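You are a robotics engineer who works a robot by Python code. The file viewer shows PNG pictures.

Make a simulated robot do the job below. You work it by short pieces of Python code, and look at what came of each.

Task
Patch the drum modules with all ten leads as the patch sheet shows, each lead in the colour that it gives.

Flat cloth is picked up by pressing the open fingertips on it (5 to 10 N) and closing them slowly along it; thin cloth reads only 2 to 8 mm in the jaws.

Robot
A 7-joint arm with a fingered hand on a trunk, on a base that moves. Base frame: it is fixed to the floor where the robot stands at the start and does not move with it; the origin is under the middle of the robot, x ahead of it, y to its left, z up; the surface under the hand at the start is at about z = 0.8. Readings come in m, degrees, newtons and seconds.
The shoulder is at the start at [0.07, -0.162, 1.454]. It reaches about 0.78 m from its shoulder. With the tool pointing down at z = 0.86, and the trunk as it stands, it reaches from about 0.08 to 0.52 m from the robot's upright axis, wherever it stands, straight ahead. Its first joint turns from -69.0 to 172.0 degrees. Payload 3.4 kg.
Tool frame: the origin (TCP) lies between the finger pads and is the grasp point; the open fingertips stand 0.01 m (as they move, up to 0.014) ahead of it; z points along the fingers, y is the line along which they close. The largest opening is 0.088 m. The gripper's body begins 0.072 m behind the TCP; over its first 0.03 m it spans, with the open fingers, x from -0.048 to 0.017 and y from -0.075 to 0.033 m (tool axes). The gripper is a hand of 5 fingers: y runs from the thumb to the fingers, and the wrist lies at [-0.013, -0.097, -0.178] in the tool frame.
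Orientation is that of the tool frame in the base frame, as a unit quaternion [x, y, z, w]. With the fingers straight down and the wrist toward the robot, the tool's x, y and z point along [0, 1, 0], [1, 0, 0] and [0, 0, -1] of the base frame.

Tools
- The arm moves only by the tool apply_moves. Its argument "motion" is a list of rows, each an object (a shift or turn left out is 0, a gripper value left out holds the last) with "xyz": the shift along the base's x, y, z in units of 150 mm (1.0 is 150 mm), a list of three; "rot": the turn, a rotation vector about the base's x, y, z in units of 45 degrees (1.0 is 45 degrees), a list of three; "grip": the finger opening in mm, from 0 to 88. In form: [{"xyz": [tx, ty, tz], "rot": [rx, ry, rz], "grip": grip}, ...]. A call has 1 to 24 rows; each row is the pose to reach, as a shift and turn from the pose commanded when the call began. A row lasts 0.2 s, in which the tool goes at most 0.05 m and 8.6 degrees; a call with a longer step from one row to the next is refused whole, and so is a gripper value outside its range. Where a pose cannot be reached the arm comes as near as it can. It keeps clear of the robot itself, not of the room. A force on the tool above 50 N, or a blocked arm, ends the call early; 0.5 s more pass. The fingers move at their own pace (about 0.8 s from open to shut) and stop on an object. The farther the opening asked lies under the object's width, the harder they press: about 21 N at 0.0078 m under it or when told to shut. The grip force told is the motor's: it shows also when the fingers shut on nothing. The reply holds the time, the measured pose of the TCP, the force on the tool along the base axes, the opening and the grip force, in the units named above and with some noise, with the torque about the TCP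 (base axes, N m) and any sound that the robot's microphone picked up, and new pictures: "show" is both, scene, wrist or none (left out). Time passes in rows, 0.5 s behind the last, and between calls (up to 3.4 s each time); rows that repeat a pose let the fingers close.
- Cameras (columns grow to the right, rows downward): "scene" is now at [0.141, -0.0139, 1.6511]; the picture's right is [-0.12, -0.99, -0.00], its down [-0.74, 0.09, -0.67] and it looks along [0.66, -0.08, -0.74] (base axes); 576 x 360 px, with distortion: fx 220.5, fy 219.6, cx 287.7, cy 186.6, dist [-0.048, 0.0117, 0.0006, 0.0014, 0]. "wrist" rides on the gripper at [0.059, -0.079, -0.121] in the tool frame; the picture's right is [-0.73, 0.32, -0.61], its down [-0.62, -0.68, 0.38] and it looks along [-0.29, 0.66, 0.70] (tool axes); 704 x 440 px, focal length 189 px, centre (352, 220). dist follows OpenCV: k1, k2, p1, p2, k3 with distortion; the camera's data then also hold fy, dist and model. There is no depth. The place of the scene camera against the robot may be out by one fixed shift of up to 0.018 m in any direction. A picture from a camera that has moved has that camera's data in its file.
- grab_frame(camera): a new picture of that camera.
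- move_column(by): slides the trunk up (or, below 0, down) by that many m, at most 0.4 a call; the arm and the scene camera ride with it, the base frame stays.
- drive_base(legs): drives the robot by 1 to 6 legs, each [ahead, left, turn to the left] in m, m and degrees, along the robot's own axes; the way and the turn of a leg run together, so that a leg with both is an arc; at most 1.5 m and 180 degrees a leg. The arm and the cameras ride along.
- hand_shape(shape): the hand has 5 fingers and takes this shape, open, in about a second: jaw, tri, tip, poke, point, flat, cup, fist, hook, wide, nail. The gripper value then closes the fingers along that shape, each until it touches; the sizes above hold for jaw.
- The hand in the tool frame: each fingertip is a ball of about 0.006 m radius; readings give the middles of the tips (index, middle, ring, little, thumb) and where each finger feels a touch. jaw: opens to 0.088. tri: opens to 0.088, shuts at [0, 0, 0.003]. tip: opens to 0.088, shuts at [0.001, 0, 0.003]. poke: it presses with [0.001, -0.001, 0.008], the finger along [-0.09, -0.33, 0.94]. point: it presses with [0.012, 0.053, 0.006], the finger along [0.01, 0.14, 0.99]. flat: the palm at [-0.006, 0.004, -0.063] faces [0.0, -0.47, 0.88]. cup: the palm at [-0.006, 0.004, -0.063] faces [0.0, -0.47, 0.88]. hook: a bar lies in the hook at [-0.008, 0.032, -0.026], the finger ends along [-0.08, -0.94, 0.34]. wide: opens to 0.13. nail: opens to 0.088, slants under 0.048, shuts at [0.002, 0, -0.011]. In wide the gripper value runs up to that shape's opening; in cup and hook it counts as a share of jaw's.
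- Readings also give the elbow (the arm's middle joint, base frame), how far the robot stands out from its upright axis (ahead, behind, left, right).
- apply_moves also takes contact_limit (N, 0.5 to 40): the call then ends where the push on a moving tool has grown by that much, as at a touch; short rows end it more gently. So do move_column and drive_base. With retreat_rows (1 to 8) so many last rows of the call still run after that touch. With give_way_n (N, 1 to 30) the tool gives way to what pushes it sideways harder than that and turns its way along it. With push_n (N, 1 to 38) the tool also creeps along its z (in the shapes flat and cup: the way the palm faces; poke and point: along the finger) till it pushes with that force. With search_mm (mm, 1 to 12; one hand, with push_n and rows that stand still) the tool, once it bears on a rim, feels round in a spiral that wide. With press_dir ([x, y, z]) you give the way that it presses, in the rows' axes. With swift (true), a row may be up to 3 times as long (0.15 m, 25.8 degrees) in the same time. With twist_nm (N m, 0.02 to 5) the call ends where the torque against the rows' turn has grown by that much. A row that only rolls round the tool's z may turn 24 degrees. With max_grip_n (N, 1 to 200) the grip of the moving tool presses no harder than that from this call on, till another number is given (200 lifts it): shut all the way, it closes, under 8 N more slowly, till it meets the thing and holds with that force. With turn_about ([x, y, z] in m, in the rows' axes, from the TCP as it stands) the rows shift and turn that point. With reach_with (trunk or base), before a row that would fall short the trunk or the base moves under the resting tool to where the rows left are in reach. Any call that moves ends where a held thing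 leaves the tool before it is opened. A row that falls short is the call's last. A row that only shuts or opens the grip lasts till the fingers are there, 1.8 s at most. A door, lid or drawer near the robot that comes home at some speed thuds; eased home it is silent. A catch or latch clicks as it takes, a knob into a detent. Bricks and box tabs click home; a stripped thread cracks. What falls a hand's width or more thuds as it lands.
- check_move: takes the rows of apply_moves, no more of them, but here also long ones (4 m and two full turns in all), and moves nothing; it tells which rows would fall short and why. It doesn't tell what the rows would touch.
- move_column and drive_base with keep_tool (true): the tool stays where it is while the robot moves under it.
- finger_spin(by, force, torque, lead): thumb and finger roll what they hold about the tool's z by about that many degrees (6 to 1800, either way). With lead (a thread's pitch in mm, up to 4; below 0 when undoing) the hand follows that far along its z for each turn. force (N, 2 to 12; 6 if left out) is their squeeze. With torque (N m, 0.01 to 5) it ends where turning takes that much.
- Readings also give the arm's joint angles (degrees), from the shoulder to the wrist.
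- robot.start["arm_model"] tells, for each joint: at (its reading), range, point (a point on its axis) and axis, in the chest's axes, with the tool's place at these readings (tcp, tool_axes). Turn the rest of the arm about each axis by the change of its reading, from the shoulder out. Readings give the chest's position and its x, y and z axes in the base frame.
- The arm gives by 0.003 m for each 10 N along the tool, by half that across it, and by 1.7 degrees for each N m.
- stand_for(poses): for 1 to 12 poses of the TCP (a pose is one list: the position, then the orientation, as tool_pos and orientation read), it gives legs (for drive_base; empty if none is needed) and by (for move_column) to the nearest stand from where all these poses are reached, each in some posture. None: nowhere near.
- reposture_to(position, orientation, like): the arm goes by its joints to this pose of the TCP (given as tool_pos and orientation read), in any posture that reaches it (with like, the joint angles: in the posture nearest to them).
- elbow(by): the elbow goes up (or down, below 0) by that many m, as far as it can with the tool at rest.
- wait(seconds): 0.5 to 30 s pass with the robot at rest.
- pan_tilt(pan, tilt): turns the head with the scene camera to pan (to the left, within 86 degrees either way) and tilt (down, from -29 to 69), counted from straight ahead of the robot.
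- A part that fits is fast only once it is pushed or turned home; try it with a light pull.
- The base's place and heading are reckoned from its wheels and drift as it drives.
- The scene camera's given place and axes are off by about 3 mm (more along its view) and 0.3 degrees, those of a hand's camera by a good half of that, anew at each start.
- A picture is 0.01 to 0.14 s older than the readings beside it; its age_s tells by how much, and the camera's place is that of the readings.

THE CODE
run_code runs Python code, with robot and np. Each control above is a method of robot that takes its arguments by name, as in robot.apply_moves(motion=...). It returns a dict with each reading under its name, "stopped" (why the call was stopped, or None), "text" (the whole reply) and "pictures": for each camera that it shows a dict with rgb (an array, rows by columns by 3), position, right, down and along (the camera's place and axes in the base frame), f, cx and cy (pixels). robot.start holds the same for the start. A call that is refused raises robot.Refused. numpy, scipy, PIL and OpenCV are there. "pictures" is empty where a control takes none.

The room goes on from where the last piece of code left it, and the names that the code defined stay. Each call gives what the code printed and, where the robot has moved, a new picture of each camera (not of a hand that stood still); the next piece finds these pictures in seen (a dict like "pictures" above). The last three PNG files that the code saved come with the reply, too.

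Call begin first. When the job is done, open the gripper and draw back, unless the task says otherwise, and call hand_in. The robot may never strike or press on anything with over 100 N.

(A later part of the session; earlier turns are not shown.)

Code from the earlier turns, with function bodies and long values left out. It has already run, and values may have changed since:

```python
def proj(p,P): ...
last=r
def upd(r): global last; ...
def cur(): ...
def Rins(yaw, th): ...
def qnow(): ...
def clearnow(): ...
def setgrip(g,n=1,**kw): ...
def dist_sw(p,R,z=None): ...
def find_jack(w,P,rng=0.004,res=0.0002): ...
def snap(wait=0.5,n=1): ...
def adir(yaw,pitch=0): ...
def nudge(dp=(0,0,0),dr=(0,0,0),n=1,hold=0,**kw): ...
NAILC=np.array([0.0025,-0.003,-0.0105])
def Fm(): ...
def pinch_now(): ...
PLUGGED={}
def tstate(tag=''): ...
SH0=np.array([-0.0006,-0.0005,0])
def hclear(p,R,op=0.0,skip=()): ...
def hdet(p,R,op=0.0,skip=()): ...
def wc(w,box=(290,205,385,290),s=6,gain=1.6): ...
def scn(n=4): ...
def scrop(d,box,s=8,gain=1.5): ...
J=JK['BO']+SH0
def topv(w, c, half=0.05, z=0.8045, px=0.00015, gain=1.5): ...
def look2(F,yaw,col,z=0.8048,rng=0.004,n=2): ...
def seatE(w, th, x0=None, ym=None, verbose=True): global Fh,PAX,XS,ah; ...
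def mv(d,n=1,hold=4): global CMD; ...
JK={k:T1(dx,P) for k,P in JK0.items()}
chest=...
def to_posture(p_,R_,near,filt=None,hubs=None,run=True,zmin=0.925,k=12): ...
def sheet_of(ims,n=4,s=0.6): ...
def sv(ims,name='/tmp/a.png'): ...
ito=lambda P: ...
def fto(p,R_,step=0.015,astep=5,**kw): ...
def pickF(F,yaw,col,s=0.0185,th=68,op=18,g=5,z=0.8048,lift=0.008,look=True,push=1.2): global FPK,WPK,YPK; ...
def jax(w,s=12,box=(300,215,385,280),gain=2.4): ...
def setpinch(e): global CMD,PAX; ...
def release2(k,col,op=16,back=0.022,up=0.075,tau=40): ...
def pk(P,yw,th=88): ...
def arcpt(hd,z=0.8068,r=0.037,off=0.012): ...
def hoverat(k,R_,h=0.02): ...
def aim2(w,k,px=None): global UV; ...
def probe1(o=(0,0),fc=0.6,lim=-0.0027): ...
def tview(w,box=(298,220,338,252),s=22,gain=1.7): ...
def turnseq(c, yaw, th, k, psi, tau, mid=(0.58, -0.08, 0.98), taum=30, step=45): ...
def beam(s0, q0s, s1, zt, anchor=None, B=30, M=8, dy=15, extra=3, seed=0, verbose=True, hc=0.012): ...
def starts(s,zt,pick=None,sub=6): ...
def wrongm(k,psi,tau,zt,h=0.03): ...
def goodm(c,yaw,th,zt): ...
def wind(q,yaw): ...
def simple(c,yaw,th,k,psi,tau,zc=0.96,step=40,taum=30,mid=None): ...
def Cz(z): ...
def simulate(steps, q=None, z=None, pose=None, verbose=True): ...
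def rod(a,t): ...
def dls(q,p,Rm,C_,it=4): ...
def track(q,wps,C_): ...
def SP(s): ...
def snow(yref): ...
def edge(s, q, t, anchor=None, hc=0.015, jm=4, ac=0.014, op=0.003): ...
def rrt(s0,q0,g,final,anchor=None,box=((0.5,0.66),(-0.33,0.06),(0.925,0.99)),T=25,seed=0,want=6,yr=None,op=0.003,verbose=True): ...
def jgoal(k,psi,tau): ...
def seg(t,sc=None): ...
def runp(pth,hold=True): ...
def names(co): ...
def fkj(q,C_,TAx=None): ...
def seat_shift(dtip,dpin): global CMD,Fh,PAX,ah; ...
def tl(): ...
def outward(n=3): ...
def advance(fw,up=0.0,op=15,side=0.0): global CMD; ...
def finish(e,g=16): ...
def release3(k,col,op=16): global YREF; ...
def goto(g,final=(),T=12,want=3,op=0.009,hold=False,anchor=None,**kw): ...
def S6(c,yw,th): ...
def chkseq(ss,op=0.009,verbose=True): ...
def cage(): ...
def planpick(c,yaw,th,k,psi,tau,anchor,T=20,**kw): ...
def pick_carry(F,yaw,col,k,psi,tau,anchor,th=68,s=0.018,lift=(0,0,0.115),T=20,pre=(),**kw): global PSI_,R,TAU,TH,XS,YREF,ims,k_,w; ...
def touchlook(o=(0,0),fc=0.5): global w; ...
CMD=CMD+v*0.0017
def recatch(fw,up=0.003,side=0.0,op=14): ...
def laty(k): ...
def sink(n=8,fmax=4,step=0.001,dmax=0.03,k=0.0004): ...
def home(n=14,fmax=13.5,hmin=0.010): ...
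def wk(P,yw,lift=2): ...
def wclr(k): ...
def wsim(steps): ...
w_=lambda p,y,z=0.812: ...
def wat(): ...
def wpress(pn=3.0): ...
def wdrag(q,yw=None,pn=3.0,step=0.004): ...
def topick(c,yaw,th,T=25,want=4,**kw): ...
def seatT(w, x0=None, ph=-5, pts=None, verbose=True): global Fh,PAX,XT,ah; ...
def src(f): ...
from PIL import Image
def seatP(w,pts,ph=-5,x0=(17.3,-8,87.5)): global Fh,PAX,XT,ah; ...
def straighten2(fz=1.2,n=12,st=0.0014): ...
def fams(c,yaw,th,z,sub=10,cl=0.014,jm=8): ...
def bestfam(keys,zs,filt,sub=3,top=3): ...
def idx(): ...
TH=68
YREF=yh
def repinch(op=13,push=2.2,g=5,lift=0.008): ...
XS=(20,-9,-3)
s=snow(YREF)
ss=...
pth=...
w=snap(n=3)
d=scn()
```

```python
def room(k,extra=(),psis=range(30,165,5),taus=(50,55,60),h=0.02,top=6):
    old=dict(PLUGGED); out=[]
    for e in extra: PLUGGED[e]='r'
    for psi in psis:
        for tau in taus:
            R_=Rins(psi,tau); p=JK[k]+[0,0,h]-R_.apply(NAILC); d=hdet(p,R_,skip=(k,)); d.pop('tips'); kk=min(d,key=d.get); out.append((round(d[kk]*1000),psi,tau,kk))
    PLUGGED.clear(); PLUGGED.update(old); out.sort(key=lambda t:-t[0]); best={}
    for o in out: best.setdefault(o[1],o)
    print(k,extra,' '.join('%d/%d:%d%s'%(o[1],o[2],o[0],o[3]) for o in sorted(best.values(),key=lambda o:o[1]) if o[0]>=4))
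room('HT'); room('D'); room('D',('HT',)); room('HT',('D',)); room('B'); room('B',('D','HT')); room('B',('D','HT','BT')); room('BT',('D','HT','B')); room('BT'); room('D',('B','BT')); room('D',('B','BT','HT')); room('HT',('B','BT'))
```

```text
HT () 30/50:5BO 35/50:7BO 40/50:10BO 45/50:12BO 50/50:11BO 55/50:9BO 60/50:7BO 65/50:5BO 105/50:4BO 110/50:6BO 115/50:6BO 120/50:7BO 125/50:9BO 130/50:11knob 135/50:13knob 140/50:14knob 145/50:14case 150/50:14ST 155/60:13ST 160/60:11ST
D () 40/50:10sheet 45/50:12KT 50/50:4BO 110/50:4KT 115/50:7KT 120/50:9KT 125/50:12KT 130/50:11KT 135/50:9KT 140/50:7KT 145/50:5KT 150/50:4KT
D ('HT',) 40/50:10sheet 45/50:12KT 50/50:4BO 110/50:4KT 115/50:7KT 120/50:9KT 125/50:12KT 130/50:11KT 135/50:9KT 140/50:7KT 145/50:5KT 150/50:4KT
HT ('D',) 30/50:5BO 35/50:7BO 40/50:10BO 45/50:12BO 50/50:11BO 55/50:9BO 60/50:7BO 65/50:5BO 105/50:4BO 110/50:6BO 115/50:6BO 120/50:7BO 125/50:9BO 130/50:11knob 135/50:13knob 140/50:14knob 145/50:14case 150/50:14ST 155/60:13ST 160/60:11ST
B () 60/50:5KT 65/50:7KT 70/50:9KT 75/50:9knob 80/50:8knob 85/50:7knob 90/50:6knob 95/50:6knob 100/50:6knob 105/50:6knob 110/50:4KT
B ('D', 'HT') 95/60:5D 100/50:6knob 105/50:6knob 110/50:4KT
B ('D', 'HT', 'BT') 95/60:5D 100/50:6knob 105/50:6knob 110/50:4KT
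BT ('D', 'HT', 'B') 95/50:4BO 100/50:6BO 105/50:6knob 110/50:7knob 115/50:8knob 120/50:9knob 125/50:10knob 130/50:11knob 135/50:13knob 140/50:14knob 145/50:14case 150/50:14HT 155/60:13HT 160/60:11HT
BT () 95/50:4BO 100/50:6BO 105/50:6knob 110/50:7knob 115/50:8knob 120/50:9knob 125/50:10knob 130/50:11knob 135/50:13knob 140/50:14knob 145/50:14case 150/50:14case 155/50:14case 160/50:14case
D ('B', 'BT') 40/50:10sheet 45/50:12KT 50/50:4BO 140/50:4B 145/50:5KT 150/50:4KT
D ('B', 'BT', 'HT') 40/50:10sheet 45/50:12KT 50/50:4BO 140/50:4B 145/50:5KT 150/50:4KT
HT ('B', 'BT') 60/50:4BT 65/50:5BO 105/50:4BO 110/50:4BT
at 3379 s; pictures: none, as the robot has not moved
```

```python
c=np.array([0.692,-0.380,0.8048]); g,fin=jgoal('HT',140,54)
keys=[np.r_[0.66,-0.36,0.95,345,76],np.r_[c+[-0.01,0,0.03],345,68],np.r_[c,345,68],np.r_[c+[0,0.01,0.07],345,72],np.r_[0.69,-0.2,0.89,345,76],np.r_[0.68,-0.04,0.92,340,80],np.r_[0.60,-0.12,0.97,330,100],g]+fin
for z in (1.2,1.28,1.36,1.42):
    s0,Qs=fams(c,345,68,z); print(z,'%.3f'%dist_sw(*SP(s0),z),[np.round(np.degrees(q)).astype(int).tolist() for q in Qs])
print(['%.3f'%dist_sw(*SP(np.r_[k,0]),1.28) for k in keys])
res=bestfam(keys,(1.2,1.28,1.36),lambda q:True,sub=5)
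```

```text
1.2 0.396 [[-48, 102, -48, 105, -36, 33, 31], [12, 98, -98, 105, -56, 42, 46], [63, 104, -138, 105, -69, 53, 54], [-48, 102, -48, 105, 144, -33, -149], [12, 98, -98, 105, 124, -42, -134], [63, 104, -138, 105, 111, -53, -126], [55, 26, 132, 105, 84, 72, -57], [132, 78, 132, 105, -36, 33, 31], [55, 26, 132, 105, -96, -72, 123], [132, 78, 132, 105, 144, -33, -149]]
1.28 0.450 [[154, 97, 122, 88, -58, 44, 45], [154, 97, 122, 88, 122, -44, -135], [44, 81, -139, 88, -40, 36, 34], [0, 84, -87, 88, -53, 41, 42], [-42, 80, -38, 88, -63, 48, 48], [44, 81, -139, 88, 140, -36, -146], [0, 84, -87, 88, 127, -41, -138], [-42, 80, -38, 88, 117, -48, -132]]
1.36 0.511 [[159, 116, 128, 66, -68, 54, 42], [159, 116, 128, 66, 112, -54, -138], [29, 62, -137, 66, -11, 38, 15], [2, 67, -91, 66, -46, 45, 34], [-25, 62, -44, 66, -73, 57, 44], [20, 65, -120, 66, 154, -39, -157], [-10, 66, -71, 66, 122, -49, -141], [-33, 56, -24, 66, 94, -66, -135]]
1.42 0.560 [[16, 23, 137, 36, 100, 72, -11], [16, 47, -135, 36, 3, 50, 9], [0, 50, -84, 36, -44, 55, 24], [-15, 45, -35, 36, -85, 67, 31], [6, 50, -104, 36, 153, -52, -161], [-10, 48, -52, 36, 109, -62, -150]]
['0.360', '0.425', '0.450', '0.408', '0.527', '0.656', '0.538', '0.470', '0.495', '0.515']
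at 3379 s; pictures: none, as the robot has not moved
```

```python
keys=[np.r_[0.66,-0.36,0.95,345,76],np.r_[c+[-0.01,0,0.03],345,68],np.r_[c,345,68],np.r_[c+[0,0.01,0.06],345,72],np.r_[0.70,-0.22,0.89,342,78],np.r_[0.62,-0.2,0.96,332,100],g]+fin
res=bestfam(keys,(1.22,1.28,1.32),lambda q:True,sub=4,top=6)
print([hclear(*SP(np.r_[k,0]),0.009) for k in keys])
c2=np.array([0.47,-0.40,0.8048])
for z in (1.3,1.36,1.42):
    s0,Qs=fams(c2,190,68,z); print(z,'%.3f'%dist_sw(*SP(s0),z),[np.round(np.degrees(q)).astype(int).tolist() for q in Qs])
```

```text
[(0.0643, 'wall'), (0.0396, 'table'), (0.0096, 'table'), (0.0412, 'wall'), (0.0162, 'wall'), (0.0443, 'wall'), (0.0581, 'BO'), (0.0235, 'BO'), (0.0108, 'case')]
1.3 0.360 [[159, 115, 109, 114, 130, 68, -17], [159, 115, 109, 114, -50, -68, 163], [-12, 65, -83, 114, 131, 72, -14], [-46, 55, -37, 114, 127, 54, -29], [-21, 65, -71, 114, -50, -68, 163]]
1.36 0.418 [[161, 124, 109, 98, 127, 62, -13], [150, 128, 125, 98, -56, -55, 162], [-1, 57, -97, 98, 132, 71, -4], [-34, 50, -48, 98, 123, 52, -21], [-51, 19, -1, 98, 128, 17, -62], [-30, 52, -55, 98, -56, -55, 162], [-51, 26, -8, 98, -59, -24, 132]]
1.42 0.476 [[159, 135, 117, 79, 119, 51, -8], [12, 44, -119, 79, 139, 73, 12], [-17, 46, -70, 79, 121, 54, -6], [-38, 30, -24, 79, 103, 29, -21], [-35, 35, -34, 79, -72, -36, 163]]
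at 3379 s; pictures: none, as the robot has not moved
```

```python
def diag(keys,z,filt=lambda q:True,start=0):
    ss=[np.r_[k_s[:5],z if len(k_s)<6 else k_s[5]] for k_s in keys]; _,Qs=fams(ss[0][:3],ss[0][3],ss[0][4],ss[0][5],cl=0.02)
    for q0 in [q for q in Qs if filt(np.degrees(q))]:
        s=ss[0]; q=q0; M=99; n=0
        for t in ss[1:]:
            ok,(s,q,m)=edge(s,q,t,None,hc=-1,jm=2,ac=0.008); M=min(M,m)
            if not ok: break
            n+=1
        print('  ',np.round(np.degrees(q0)).astype(int).tolist(),'reached',n,'/',len(ss)-1,'m %.0f'%M,np.round(np.degrees(q)).astype(int).tolist(),np.round(s[:3],3))
for z in (1.24,1.32): print(z); diag(keys,z)
for z in (1.16,1.24,1.32):
    s0,Qs=fams(fin[1][:3],320,144,z,cl=0.008); print(z,'%.3f'%dist_sw(*SP(s0),z),[np.round(np.degrees(q)).astype(int).tolist() for q in Qs])
```

```text
1.24
   [-55, 130, -63, 119, 23, 38, -29] reached 0 / 8 m 5 [-61, 124, -54, 115, 18, 33, -21] [ 0.667 -0.367  0.912]
   [-16, 121, -76, 119, -25, 39, 16] reached 3 / 8 m 18 [-27, 102, -59, 76, -23, 63, 12] [ 0.699 -0.239  0.887]
   [31, 120, -99, 119, -57, 57, 44] reached 3 / 8 m 10 [36, 100, -103, 76, -43, 71, 24] [ 0.699 -0.239  0.887]
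   [-16, 121, -76, 119, 155, -39, -164] reached 3 / 8 m 8 [-9, 101, -71, 76, 150, -66, -164] [ 0.699 -0.239  0.887]
   [31, 120, -99, 119, 123, -57, -136] reached 3 / 8 m 10 [36, 100, -103, 76, 137, -71, -156] [ 0.699 -0.239  0.887]
   [92, 37, 119, 119, 59, 60, -61] reached 0 / 8 m 24 [89, 37, 123, 117, 61, 57, -59] [ 0.664 -0.363  0.931]
   [137, 54, 114, 119, 7, 36, -14] reached 0 / 8 m 4 [108, 66, 143, 107, -2, 28, 3] [ 0.678 -0.377  0.854]
   [92, 37, 119, 119, -121, -60, 119] reached 0 / 8 m 24 [89, 37, 123, 117, -119, -57, 121] [ 0.664 -0.363  0.931]
1.32
   [-55, 113, -48, 109, -3, 31, -1] reached 3 / 8 m 3 [-38, 81, -25, 60, -50, 72, 23] [ 0.699 -0.239  0.887]
   [-1, 105, -83, 109, -44, 40, 34] reached 3 / 8 m 13 [-1, 85, -74, 60, -37, 68, 18] [ 0.699 -0.239  0.887]
   [53, 108, -122, 109, -64, 54, 48] reached 3 / 8 m 13 [41, 84, -123, 60, -28, 65, 13] [ 0.699 -0.239  0.887]
   [-28, 107, -64, 109, 150, -35, -158] reached 3 / 8 m 11 [-30, 83, -38, 60, 135, -70, -159] [ 0.699 -0.239  0.887]
   [29, 105, -105, 109, 125, -47, -138] reached 3 / 8 m 7 [26, 85, -105, 60, 149, -66, -165] [ 0.699 -0.239  0.887]
   [73, 34, 133, 109, 72, 63, -59] reached 0 / 8 m 11 [70, 34, 136, 106, 74, 62, -57] [ 0.664 -0.363  0.931]
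   [107, 59, 138, 109, 25, 33, -25] reached 0 / 8 m 3 [101, 60, 144, 106, 23, 32, -22] [ 0.664 -0.363  0.931]
   [142, 71, 123, 109, -22, 33, 15] reached 3 / 8 m 5 [157, 97, 133, 60, -42, 69, 20] [ 0.699 -0.239  0.887]
   [73, 34, 133, 109, -108, -63, 121] reached 0 / 8 m 11 [70, 34, 136, 106, -107, -62, 123] [ 0.664 -0.363  0.931]
   [107, 59, 138, 109, -155, -33, 155] reached 0 / 8 m 3 [99, 59, 144, 106, -153, -33, 155] [ 0.664 -0.363  0.931]
   [152, 73, 116, 109, 150, -35, -158] reached 3 / 8 m 11 [157, 97, 133, 60, 138, -70, -160] [ 0.699 -0.239  0.887]
1.16 0.454 [[-32, 108, -57, 87, 55, 72, -49], [25, 104, -93, 87, 32, 59, -35], [71, 108, -122, 87, 10, 54, -18], [129, 130, -130, 87, -51, 69, 24], [-32, 108, -57, 87, -125, -72, 131], [25, 104, -93, 87, -148, -59, 145], [129, 130, -130, 87, 129, -69, -156], [148, 72, 123, 87, 55, 72, -49], [-51, 50, 50, 87, -51, 69, 24], [148, 72, 123, 87, -125, -72, 131], [-51, 50, 50, 87, 129, -69, -156]]
1.24 0.492 [[17, 90, -92, 73, 38, 63, -42], [-58, 68, 16, 73, -7, 56, -13], [-38, 46, 37, 73, -55, 71, 14], [17, 90, -92, 73, -142, -63, 138]]
1.32 0.539 [[24, 72, -110, 51, 49, 72, -44], [-8, 71, -58, 51, 23, 65, -34], [-26, 59, -9, 51, -16, 64, -16], [24, 72, -110, 51, -131, -72, 136]]
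at 3379 s; pictures: none, as the robot has not moved
```

```python
g,fin=jgoal('HT',135,54)
keys=[np.r_[0.66,-0.36,0.95,345,76],np.r_[c+[-0.01,0,0.03],345,68],np.r_[c,345,68],np.r_[c+[0,0.01,0.06],345,70],np.r_[0.685,-0.23,0.885,335,70],np.r_[0.61,-0.2,0.96,325,95],g]+fin
for z in (1.24,1.30): print(z); diag(keys,z,filt=lambda q:q[2]<0)
```

```text
1.24
   [-55, 130, -63, 119, 23, 38, -29] reached 0 / 8 m 5 [-61, 124, -54, 115, 18, 33, -21] [ 0.667 -0.367  0.912]
   [-16, 121, -76, 119, -25, 39, 16] reached 8 / 8 m 11 [15, 91, -92, 77, 45, 60, -45] [ 0.496 -0.146  0.865]
   [31, 120, -99, 119, -57, 57, 44] reached 7 / 8 m 5 [81, 103, -139, 84, 22, 51, -29] [ 0.496 -0.146  0.9  ]
   [-16, 121, -76, 119, 155, -39, -164] reached 4 / 8 m 3 [-12, 104, -64, 76, 161, -69, -158] [ 0.655 -0.218  0.915]
   [31, 120, -99, 119, 123, -57, -136] reached 6 / 8 m 3 [88, 112, -124, 90, 161, -48, -165] [ 0.496 -0.146  0.94 ]
1.3
   [-53, 117, -53, 112, 2, 31, -7] reached 0 / 8 m 2 [-64, 111, -40, 106, -7, 29, 4] [ 0.667 -0.367  0.912]
   [-7, 109, -79, 112, -40, 39, 30] reached 8 / 8 m 6 [9, 79, -87, 63, 45, 63, -44] [ 0.496 -0.146  0.865]
   [40, 110, -110, 112, -60, 53, 46] reached 6 / 8 m 5 [72, 93, -142, 78, 34, 54, -34] [ 0.496 -0.146  0.92 ]
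   [-29, 111, -65, 112, 155, -34, -162] reached 4 / 8 m 3 [-38, 94, -37, 67, 157, -68, -157] [ 0.655 -0.218  0.915]
   [17, 108, -95, 112, 129, -45, -141] reached 5 / 8 m 3 [29, 102, -92, 77, 161, -65, -159] [ 0.61 -0.2   0.96]
at 3379 s; pictures: none, as the robot has not moved
```

```python
def newpost(c,yaw,th,z,near,filt=None,hubyaws=(),zmin=0.95,hubc=None):
    global YREF
    s=snow(YREF)
    if abs(s[5]-z)>0.015:
        t=np.r_[s[:5],z]
        if not chkseq([t]): return False
        seg(t)
    hubc=np.array(c) if hubc is None else np.array(hubc)
    hubs=[cur(),SP(np.r_[c,yaw,th,z])]+[SP(np.r_[hubc,yw,85,z]) for yw in hubyaws]; near=np.array(near)
    ok=to_posture(*SP(np.r_[c,yaw,th,z]),near,filt=filt or (lambda q:np.abs(q-near).max()<45),hubs=hubs,run=True,zmin=zmin)
    if ok is True: YREF=yaw
    print(np.round(snow(YREF),3)); return ok
ok=newpost([0.64,-0.32,1.0],345,78,1.26,[-16,125,-76,119,-25,39,16],hubyaws=(240,290),hubc=(0.6,-0.25,1.02))
```

```text
[0.599, -0.22, 1.001, 200.505, 88.76, 1.26] m 16 arm 35 hand 95 wall [30, 131, -103, 128, -42, -21, 155]
[ 22. 122. -85. 114. -47.  62.  38.] 0.040 0.953 [ 0.6  -0.32  0.96] [ 0.64 -0.22  0.99]
  asked [ 22. 122. -85. 114. -47.  62.  38.] got [20.3, 122.7, -84.3, 115.3, -46.1, 61.1, 38.0] 
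[  0.641  -0.321   1.001 344.874  77.97    1.255]
at 3383 s; pictures: scene, wrist
```

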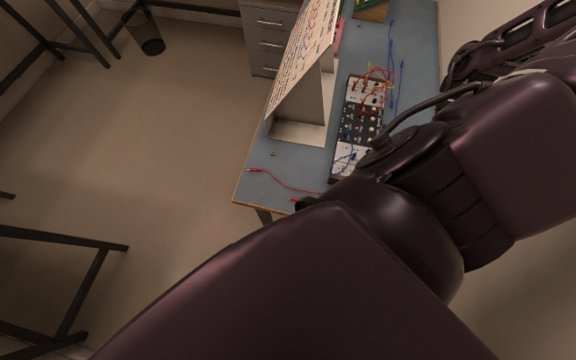

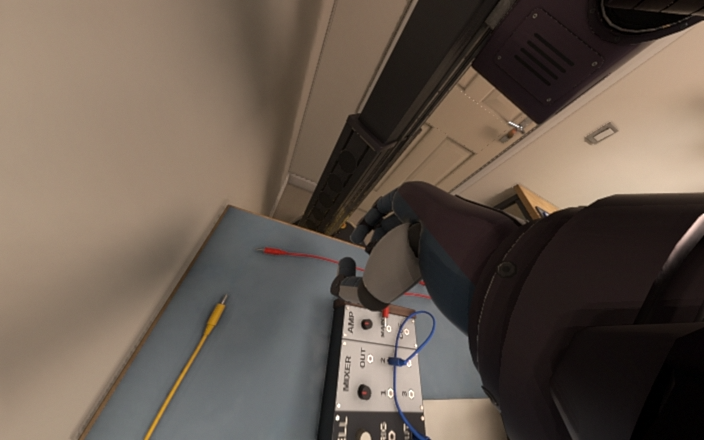

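```python
z=chest()[0][2]; ss=[np.r_[k,z] for k in keys]; ok=chkseq(ss,op=0.005); print(ok)
```

```text
[0.66, -0.36, 0.95, 345.0, 76.0, 1.255] m 21 arm 56 hand 64 wall [18, 116, -93, 117, -51, 50, 39]
    [0.682, -0.38, 0.835, 345.0, 68.0, 1.255] m 28 arm 52 hand 40 table [13, 94, -98, 101, -57, 42, 48]
    [0.692, -0.38, 0.805, 345.0, 68.0, 1.255] m 40 arm 42 hand 10 table [12, 88, -99, 94, -53, 40, 43]
    [0.692, -0.37, 0.865, 345.0, 70.0, 1.255] m 38 arm 37 hand 18 table [13, 100, -98, 103, -53, 43, 41]
    [0.685, -0.23, 0.885, 335.0, 70.0, 1.255] m 7 arm 32 hand 40 wall [20, 93, -88, 68, -41, 74, 34]
    [0.61, -0.2, 0.96, 325.0, 95.0, 1.255] m 7 arm 33 hand 41 wall [26, 109, -87, 82, -20, 67, 24]
    [0.496, -0.146, 0.94, 315.0, 132.0, 1.255] m 15 arm 49 hand 59 BO [48, 104, -105, 88, 13, 47, -10]
    [0.496, -0.146, 0.9, 315.0, 144.0, 1.255] m 22 arm 51 hand 25 BO [55, 96, -125, 81, 38, 56, -40]
    [0.496, -0.146, 0.865, 315.0, 144.0, 1.255] m 18 arm 75 hand 11 case [50, 87, -129, 74, 48, 62, -46]
True
at 3383 s; pictures: none, as the robot has not moved
```

```python
runp([ss[0],np.r_[0.675,-0.378,0.84,345,68,z]],False); F,yaw,rms,w=look2(np.array([0.71,-0.385,0.8048]),345,'r',rng=0.012); sv([IML,topv(w,(0.69,-0.385),half=0.05,px=0.00016)])
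```

```text
[0.66, -0.36, 0.95, 345.0, 76.0, 1.26] w 16.6 f 0.1 [18, 116, -93, 117, -51, 49, 39] 0.056
   [0.68, -0.38, 0.84, 345.0, 68.0, 1.26] w 16.6 f 0.0 [11, 94, -94, 103, -58, 42, 50] 0.060
  plug [ 0.7105 -0.3877  0.8048] yaw 367.4 rms 0.07 | edge [0.1 0.1] -0.4
at 3387 s; pictures: scene, wrist, a.png
```

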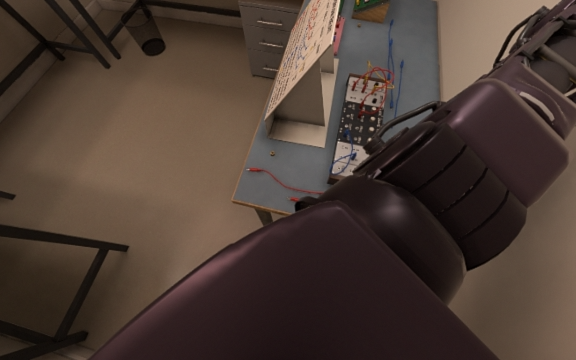

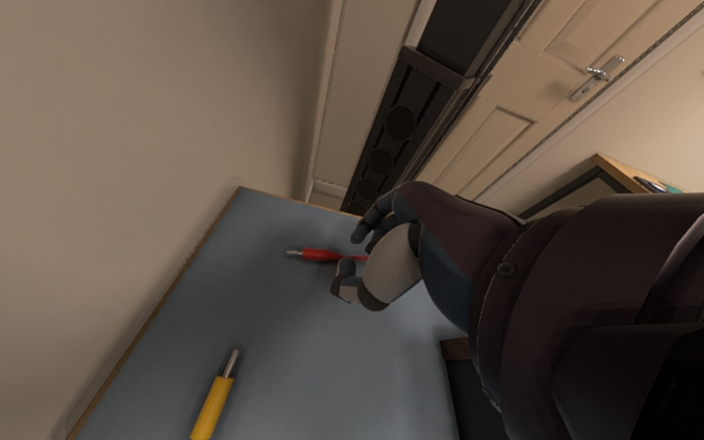

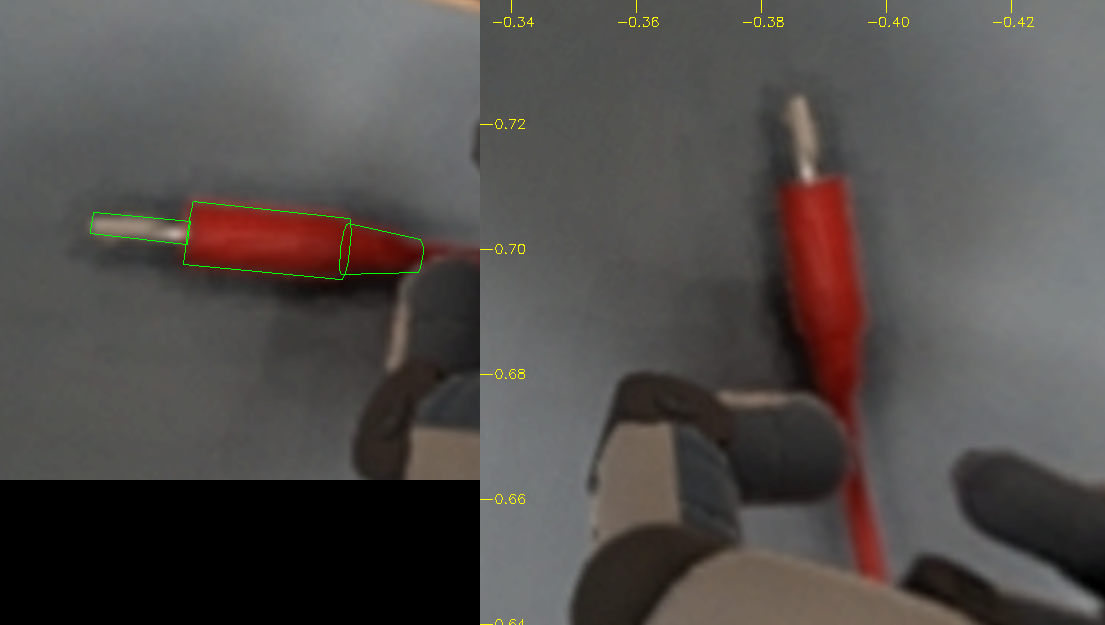

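```python
def outp(th=68,n=3):
    o=[]; nv=np.array([-np.cos(np.radians(th)),0,np.sin(np.radians(th))])
    for i in range(n):
        if i: upd(robot.wait(seconds=0.5))
        t=tl()
        if t is not None: m=t.mean(0)@nv; y=(t[1,1]-t[0,1])/2; o.append(9.8*m/np.hypot(m,y))
    return np.mean(o) if o else None
def pickG(F,yaw,col,s=0.018,th=68,op=17,look=True,z=0.8048,push=2.0):
    global XS,YREF,TH,w
    TH=th; ok=pickF(F,yaw%360,col,s=s,th=th,op=op,look=look,z=z,push=push); YREF=yaw
    if not ok: sv([IML]); return False
    o=outp(th); print('  outward %.1f'%o)
    if last['grasp_force']<4.2 and o<3: upd(robot.apply_moves(motion=[{'grip':0}]*5,max_grip_n=8)); tstate('  firm'); print('  outward %.1f'%outp(th,2))
    XS=(20,-9.5,-5); w=snap(n=2); im=seatE(w,th); sv([im,wc(w)]); return True
c=F-adir(yaw)*0.018
ss=[np.r_[c+[-0.01,0,0.025],yaw,68,z],np.r_[c,yaw,68,z],np.r_[c+[0,0.01,0.06],yaw-5,70,z]]+[np.r_[k,z] for k in keys[4:]]
if chkseq(ss,op=0.005): seg(ss[0]); ok=pickG(F,yaw,'r'); print(ok)
```

```text
[0.683, -0.39, 0.83, 367.354, 68.0, 1.255] m 34 arm 64 hand 35 table [10, 91, -93, 110, -89, 45, 62]
    [0.693, -0.39, 0.805, 367.354, 68.0, 1.255] m 36 arm 73 hand 10 table [9, 87, -94, 104, -87, 43, 60]
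    [0.693, -0.38, 0.865, 362.354, 70.0, 1.255] m 32 arm 61 hand 18 table [10, 99, -93, 112, -77, 43, 52]
    [0.685, -0.23, 0.885, 335.0, 70.0, 1.255] m 7 arm 32 hand 40 wall [19, 93, -87, 68, -40, 74, 33]
    [0.61, -0.2, 0.96, 325.0, 95.0, 1.255] m 7 arm 33 hand 41 wall [25, 109, -86, 82, -19, 67, 24]
    [0.496, -0.146, 0.94, 315.0, 132.0, 1.255] m 15 arm 50 hand 59 BO [46, 104, -104, 88, 14, 47, -11]
    [0.496, -0.146, 0.9, 315.0, 144.0, 1.255] m 24 arm 53 hand 25 BO [53, 95, -123, 81, 38, 56, -40]
    [0.496, -0.146, 0.865, 315.0, 144.0, 1.255] m 19 arm 76 hand 11 case [49, 87, -128, 74, 48, 62, -46]
  plug [ 0.7113 -0.3872  0.8048] yaw 8.2 rms 0.13 | edge [0. 0.] -1.3
  down -0.8  shut -1.0 w 5.7 f 3.6 Fz 1.2 sep 19.2 I[  3.3   6.9 -10.1] T[  2.4 -12.2 -11.3] t0[-0.1 -3.   1.1] t4[-1.6  5.7  1. ]
  lift w 4.9 f 3.4 Fz -0.2 sep 17.7 I[  3.3   6.9 -10.1] T[  1.8 -10.7 -11.8] t0[-0.6 -3.9  0.5] t4[0.6 4.  1.4]
  outward 2.8
  firm w 4.3 f 4.2 Fz -0.0 sep 17.7 I[  3.3   6.9 -10.1] T[  1.8 -10.7 -11.8] t0[-1.3 -3.   1.6] t4[0.5 3.6 2.3]
  outward 4.6
  seat front [19.8 -3.  -2.7] z -9.7 phi -3.5 ym -1.9 tip [32.8 -3.9  2.6] n 48 rms 0.48
True
at 3400 s; pictures: scene, wrist, a.png
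```

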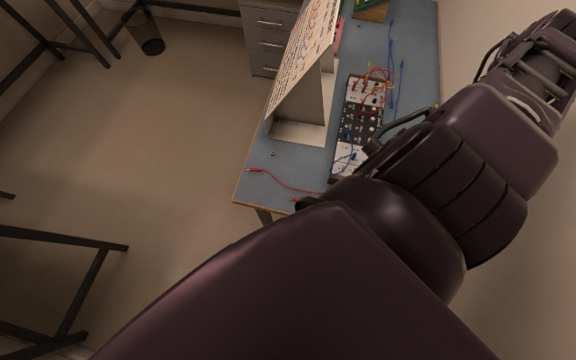

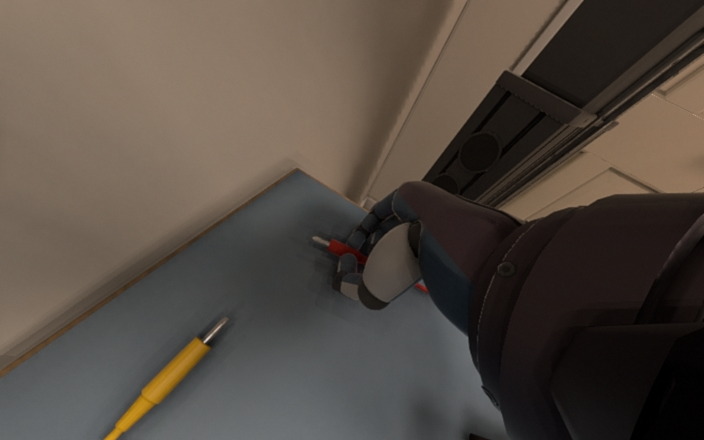

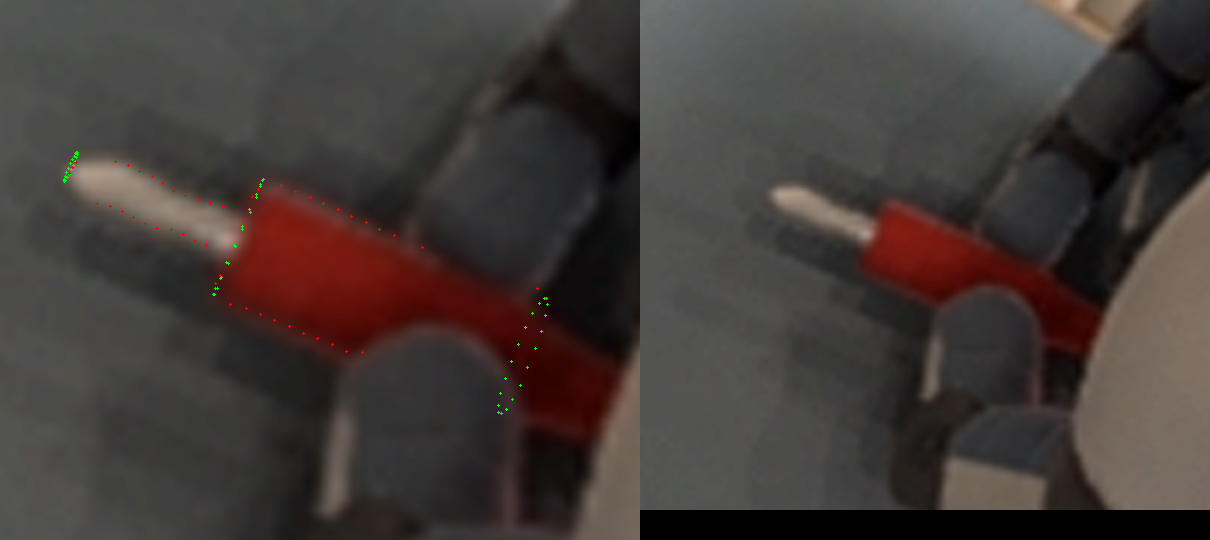

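```python
def repinch2(th=68,g=5,firm=True,push=1.5):
    r=nudge([0,0,-0.012],n=8,contact_limit=1.2); setgrip(11,n=3); upd(robot.apply_moves(motion=[{}]*4,push_n=push,press_dir=[0,0,-1])); print('  z %.4f'%pinch_now()[2])
    upd(robot.apply_moves(motion=[{'grip':0}]*6,max_grip_n=g)); tstate('  shut'); nudge([0,0,0.008],n=3,hold=2); tstate('  lift'); o=outp(th); print('  outward %.1f'%o)
    if firm and o<2.2 and last['grasp_force']<3.6: upd(robot.apply_moves(motion=[{'grip':0}]*5,max_grip_n=8)); tstate('  firm'); print('  outward %.1f'%outp(th))
repinch2(); w=snap(n=2); im=seatE(w,68); sv([im])
```

```text
z 0.8059
  shut w 7.2 f 2.8 Fz 2.2 sep 19.2 I[  3.1   9.5 -10.1] T[  2.5  -9.6 -12.2] t0[-0.6 -4.9  0.4] t4[-1.7  3.7  3.8]
  lift w 6.6 f 2.8 Fz -0.4 sep 19.2 I[  3.1   9.5 -10.1] T[  2.5  -9.6 -12.2] t0[-0.8 -5.4  0. ] t4[0.2 5.2 2.1]
  outward 2.3
  seat front [19.9 -2.1 -3.7] z -10.7 phi -5.4 ym -0.3 tip [32.8 -3.4  1.6] n 49 rms 0.50
at 3409 s; pictures: scene, wrist, a.png
```

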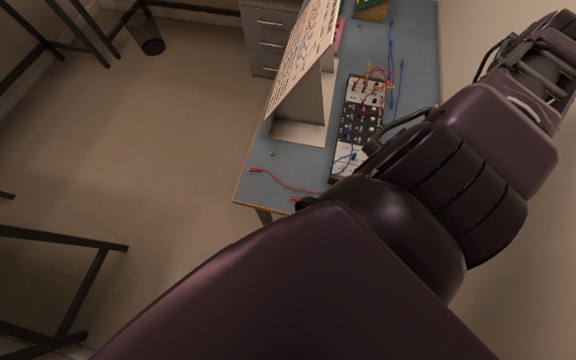

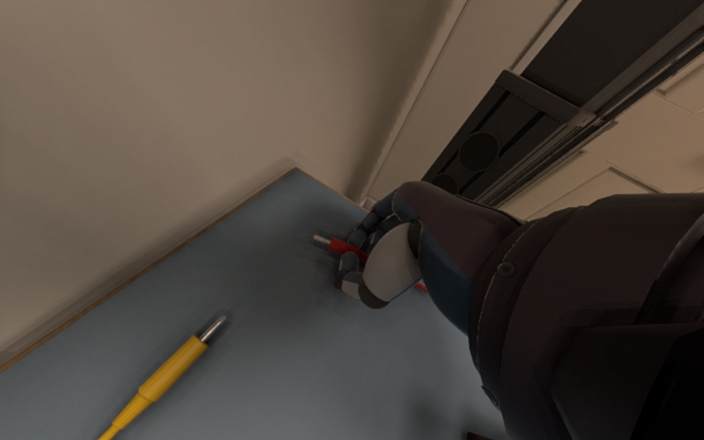

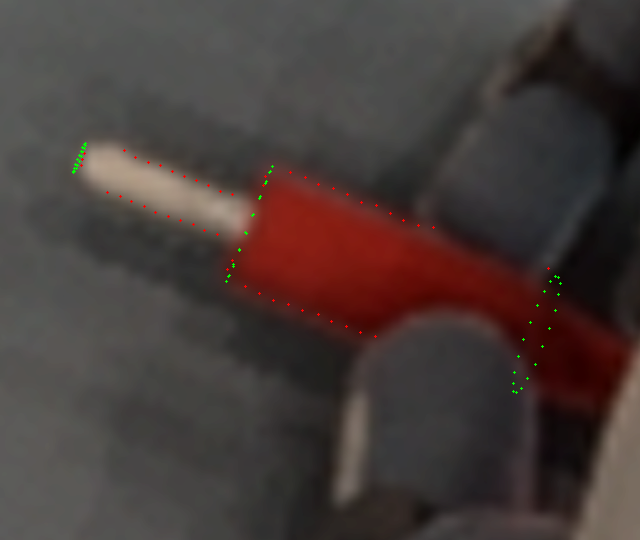

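```python
upd(robot.apply_moves(motion=[{'grip':0}]*5,max_grip_n=8)); tstate('  firm'); print('  outward %.1f'%outp(68,2)); w=snap(n=2); ims=[seatE(w,68)]
k_='HT'; PSI_,TAU=135,54; R=Rins(PSI_,TAU); ok=runp(ss[2:6]); sheet_of(ims,n=3); tstate()
```

```text
firm w 6.1 f 4.2 Fz -0.3 sep 18.7 I[ 2.6  8.9 -9.8] T[  2.5  -9.6 -12.2] t0[-0.4 -4.6  1.3] t4[-0.1  4.   2.3]
  outward 3.2
  seat front [20.2 -2.1 -3.3] z -10.4 phi -5.3 ym -0.3 tip [33.1 -3.4  2. ] n 49 rms 0.50
   [0.69, -0.38, 0.86, 362.35, 70.0, 1.26] w 6.1 f 3.9 [8, 100, -92, 113, -78, 42, 53] 0.061
   [0.68, -0.23, 0.88, 335.0, 70.0, 1.26] w 4.7 f 3.1 [17, 93, -85, 68, -40, 74, 33] 0.030
   [0.61, -0.2, 0.96, 325.0, 95.0, 1.26] w 4.7 f 3.7 [26, 109, -87, 84, -20, 66, 24] 0.052
   [0.5, -0.15, 0.94, 315.0, 132.0, 1.26] w 5.6 f 3.4 [47, 104, -104, 89, 13, 46, -10] 0.050
 w 5.6 f 3.8 Fz 0.0 sep 18.3 I[ 2.7  8.6 -9.4] T[  4.8  -9.5 -11.5] t0[ 0.7 -4.9  0.4] t4[-1.7  3.9  1.1]
at 3422 s; pictures: scene, wrist, o.png
```

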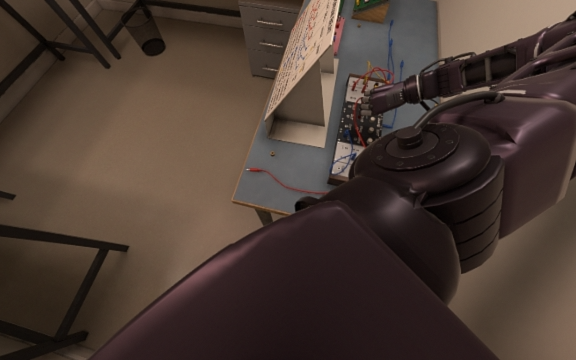

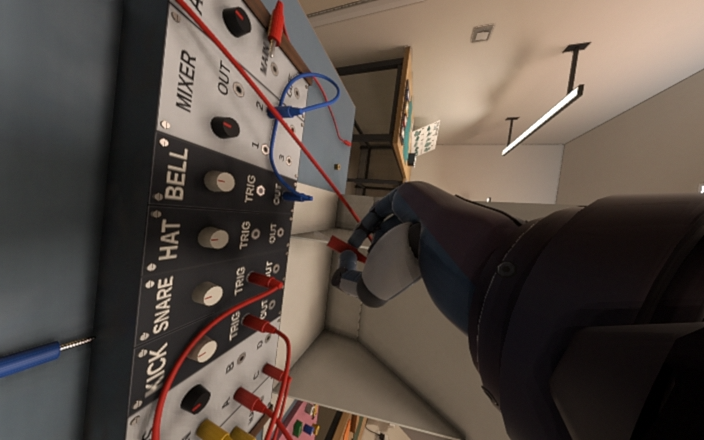

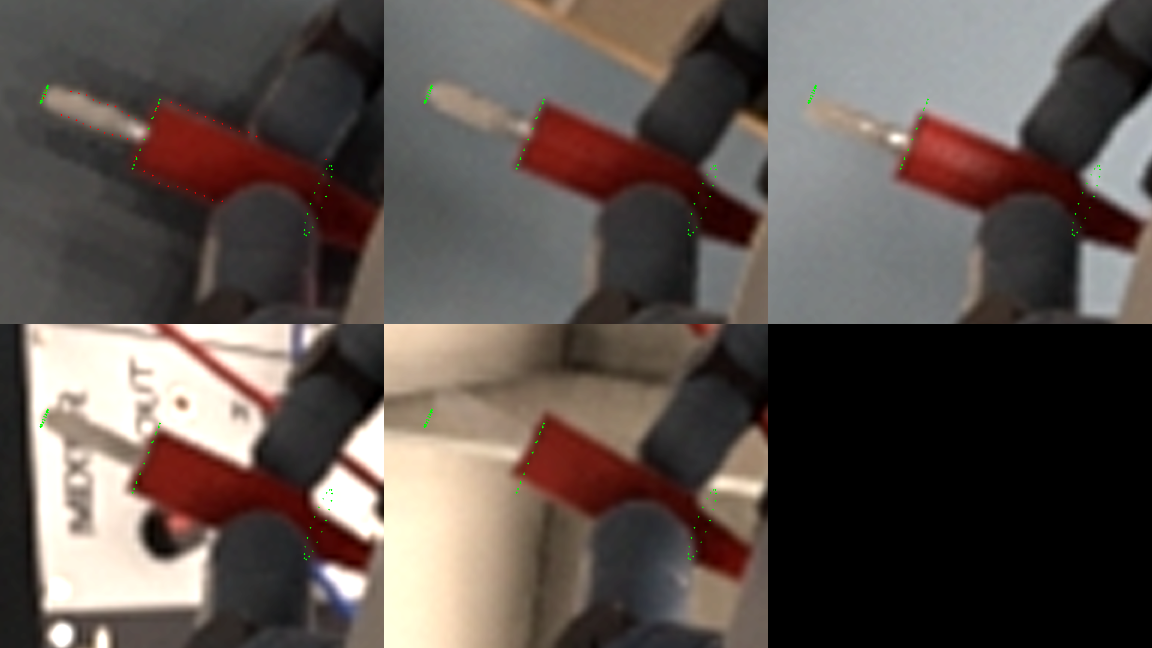

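```python
ims=[]; runp(ss[6:7]); w=hoverat('HT',R,0.016); tstate(); XT=(19,-10,76); im=seatT(w); print('  outward',outward(2),last['joint angles'],Fm(),clearnow())
aim2(w,'HT'); sv([im,tview(w,box=(280,210,340,255),s=12,gain=2)])
```

```text
[0.5, -0.15, 0.9, 315.0, 144.0, 1.26] w 5.3 f 3.1 [53, 95, -124, 81, 39, 57, -42] 0.076
 w 5.3 f 3.5 Fz 0.3 sep 17.9 I[ 2.7  8.6 -9.4] T[  2.1  -9.1 -11.9] t0[-1.  -4.7  0.6] t4[-0.5  4.6  1.6]
  seat s 18.7 z -8.1 theta 75.8 ym -0.3 tip [34.1 -3.1 -0.1] n 49 rms 0.90
  outward 0.0028120968605892336 [52.6, 93.7, -124.1, 80.1, 39.9, 56.2, -41.6] [-0.25  0.12 -0.25] 0.07700000000000001
  jack px [293.2 230.8] q 0.85 model [293.1 230. ]
  J shift [ 0.1 -0.6  0.3] tip [-2.7  2.5 17.2] axis [-0.36  0.13 -0.92]
at 3426 s; pictures: scene, wrist, a.png
```

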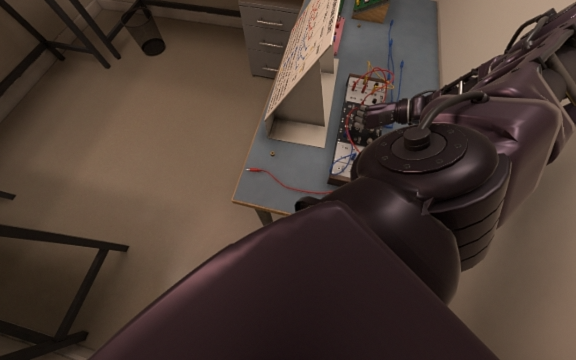

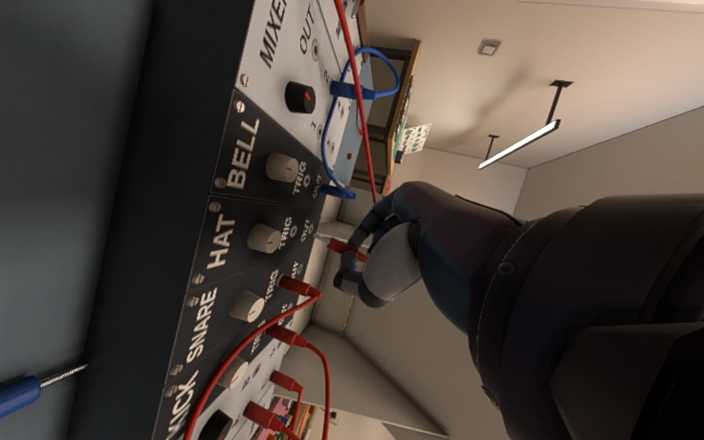

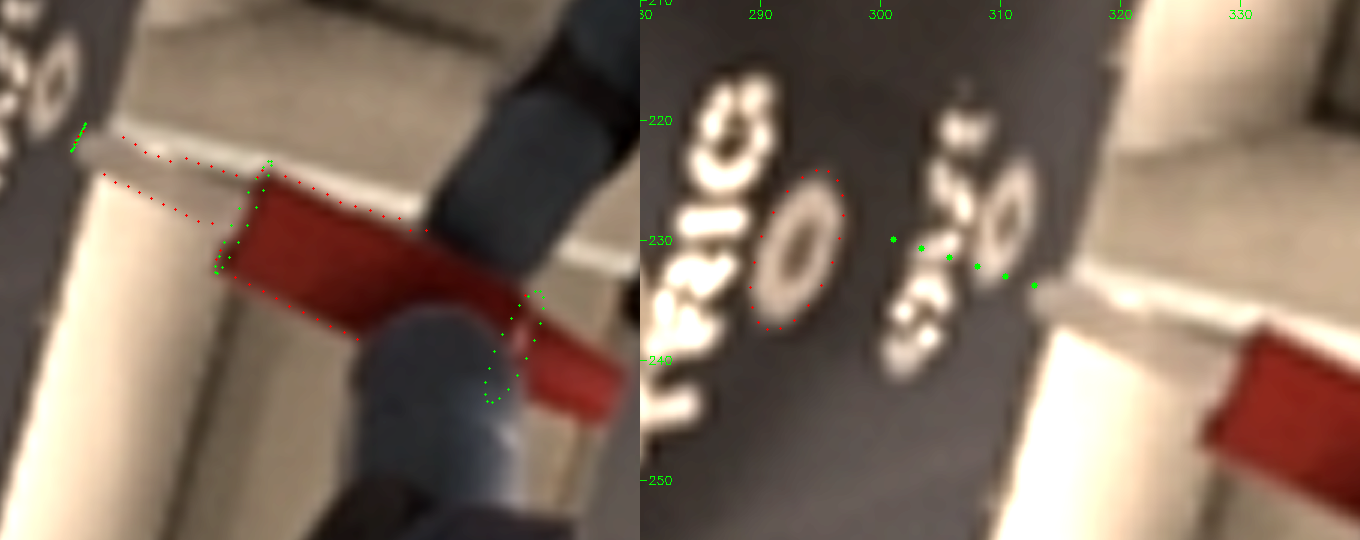

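```python
im=seatP(w,((312.8,234.5),(329.2,242.1)),x0=XT); aim2(w,'HT'); mv([0,0,0.005]-CMD,hold=2); w=snap(n=3); i0=tview(w,box=(298,220,338,252),s=18,gain=2); aim2(w,'HT'); z_,im=touchlook((0,0)); sv([i0,tview(w,box=(298,220,338,252),s=18,gain=2)])
```

```text
seat [18.6 -7.9 74.4] res [ 0.  0. -0. -0.] ym -0.3
  jack px [293.2 230.8] q 0.85 model [293.1 230. ]
  J shift [ 0.1 -0.6  0.3] tip [-1.9  2.  16.9] axis [-0.34  0.12 -0.93]
  jack px [305.7 237.9] q 0.29 model [307.7 233.5]
  J shift [-0.1 -3.6 -0.2] tip [1.7 4.2 3.6] axis [-0.34  0.11 -0.93]
   (0, 0) z -0.5 F [ 0.3 -0.3  1. ] w 5.0 read [-0.8 -0.8  0.7]
at 3436 s; pictures: scene, wrist, a.png
```

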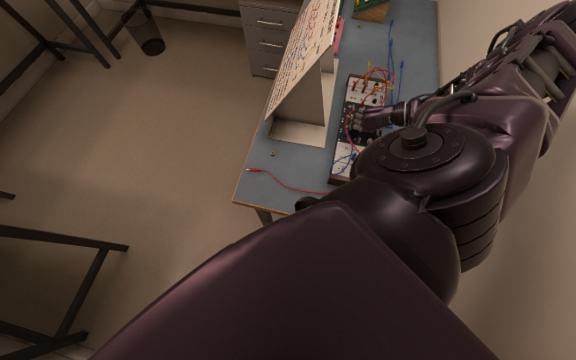

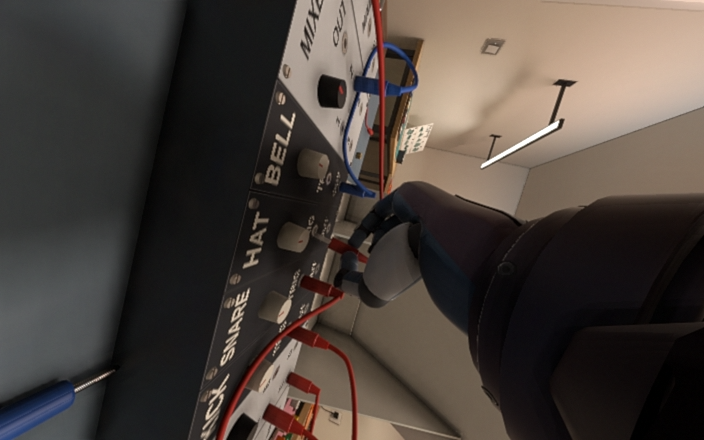

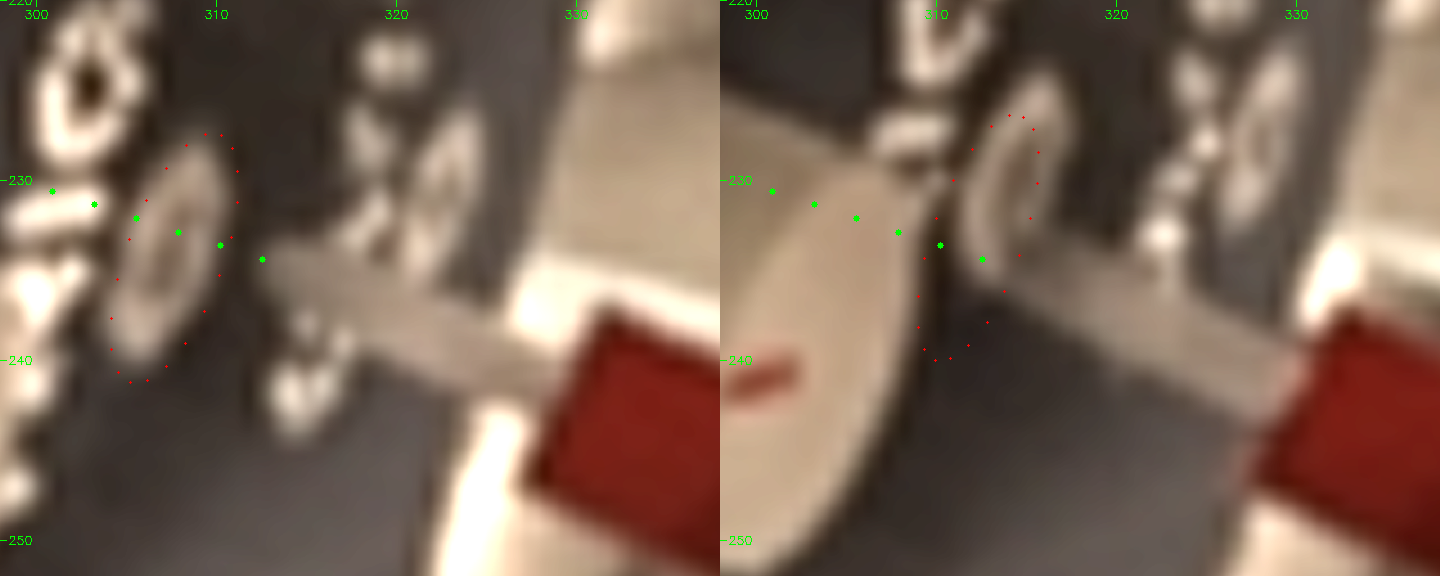

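```python
_aim2=aim2
def aim3(w,k):
    f=find_jack(w,JK[k]+SH0)
    if f[1]>0.6 and np.linalg.norm(f[0]-proj(w,J)[0])<2.6: aim2(w,k,f[0]); return True
    print('  poor jack fit',np.round(f[0],1),round(f[1],2),'kept'); return False
mv([0,0,0.004],hold=2); w=snap(n=3); i0=tview(w,box=(298,220,338,252),s=18,gain=2); print(find_jack(w,JK['HT']+SH0)[:2], proj(w,JK['HT']+SH0)); sv([i0])
```

```text
Traceback (most recent call last):
  File "code502", line 6, in <module>
    mv([0,0,0.004],hold=2); w=snap(n=3); i0=tview(w,box=(298,220,338,252),s=18,gain=2); print(find_jack(w,JK['HT']+SH0)[:2], proj(w,JK['HT']+SH0)); sv([i0])
                                                                                              ~~~~~~~~~~~~~~~~~~~~~~~~~^^^^
TypeError: 'NoneType' object is not subscriptable
at 3437 s; pictures: scene, wrist
```

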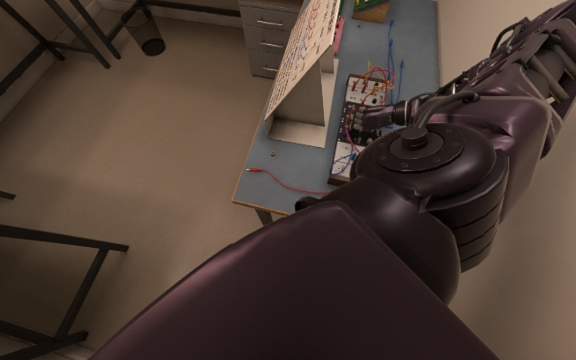

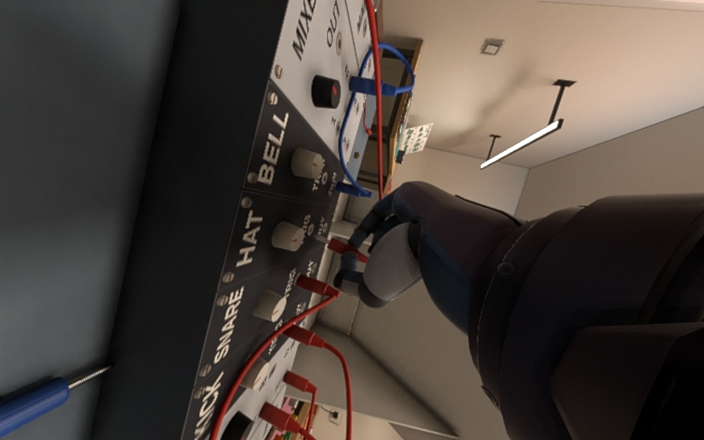

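```python
print(proj(w,JK['HT']+SH0)); sv([i0])
```

```text
[[311.1838 229.6698]]
at 3437 s; pictures: a.png
```

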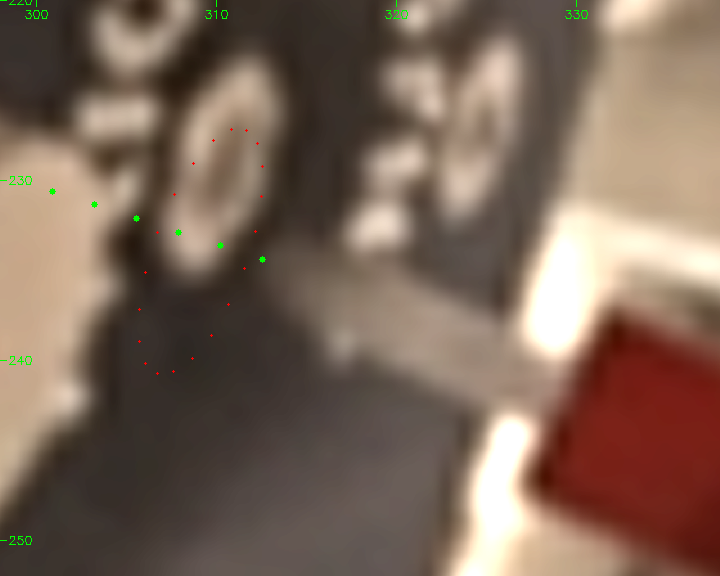

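```python
def aim3(w,k):
    f=find_jack(w,JK[k]+SH0)
    if f is not None and f[1]>0.6 and np.linalg.norm(f[0]-proj(w,J)[0])<2.6: aim2(w,k,f[0]); return True
    print('  poor jack fit, kept'); return False
aim2(w,'HT',(310.3,229.2)); z_,im=touchlook((0,0)); sv([tview(w,box=(298,220,338,252),s=18,gain=2)])
```

```text
J shift [-0.3  0.1 -0.7] tip [-1.1 -3.2  3.6] axis [-0.34  0.13 -0.93]
   (0, 0) z -3.8 F [-0.  -0.   0.5] w 5.6 read [ 0.8 -1.9 -2. ]
at 3451 s; pictures: scene, wrist, a.png
```

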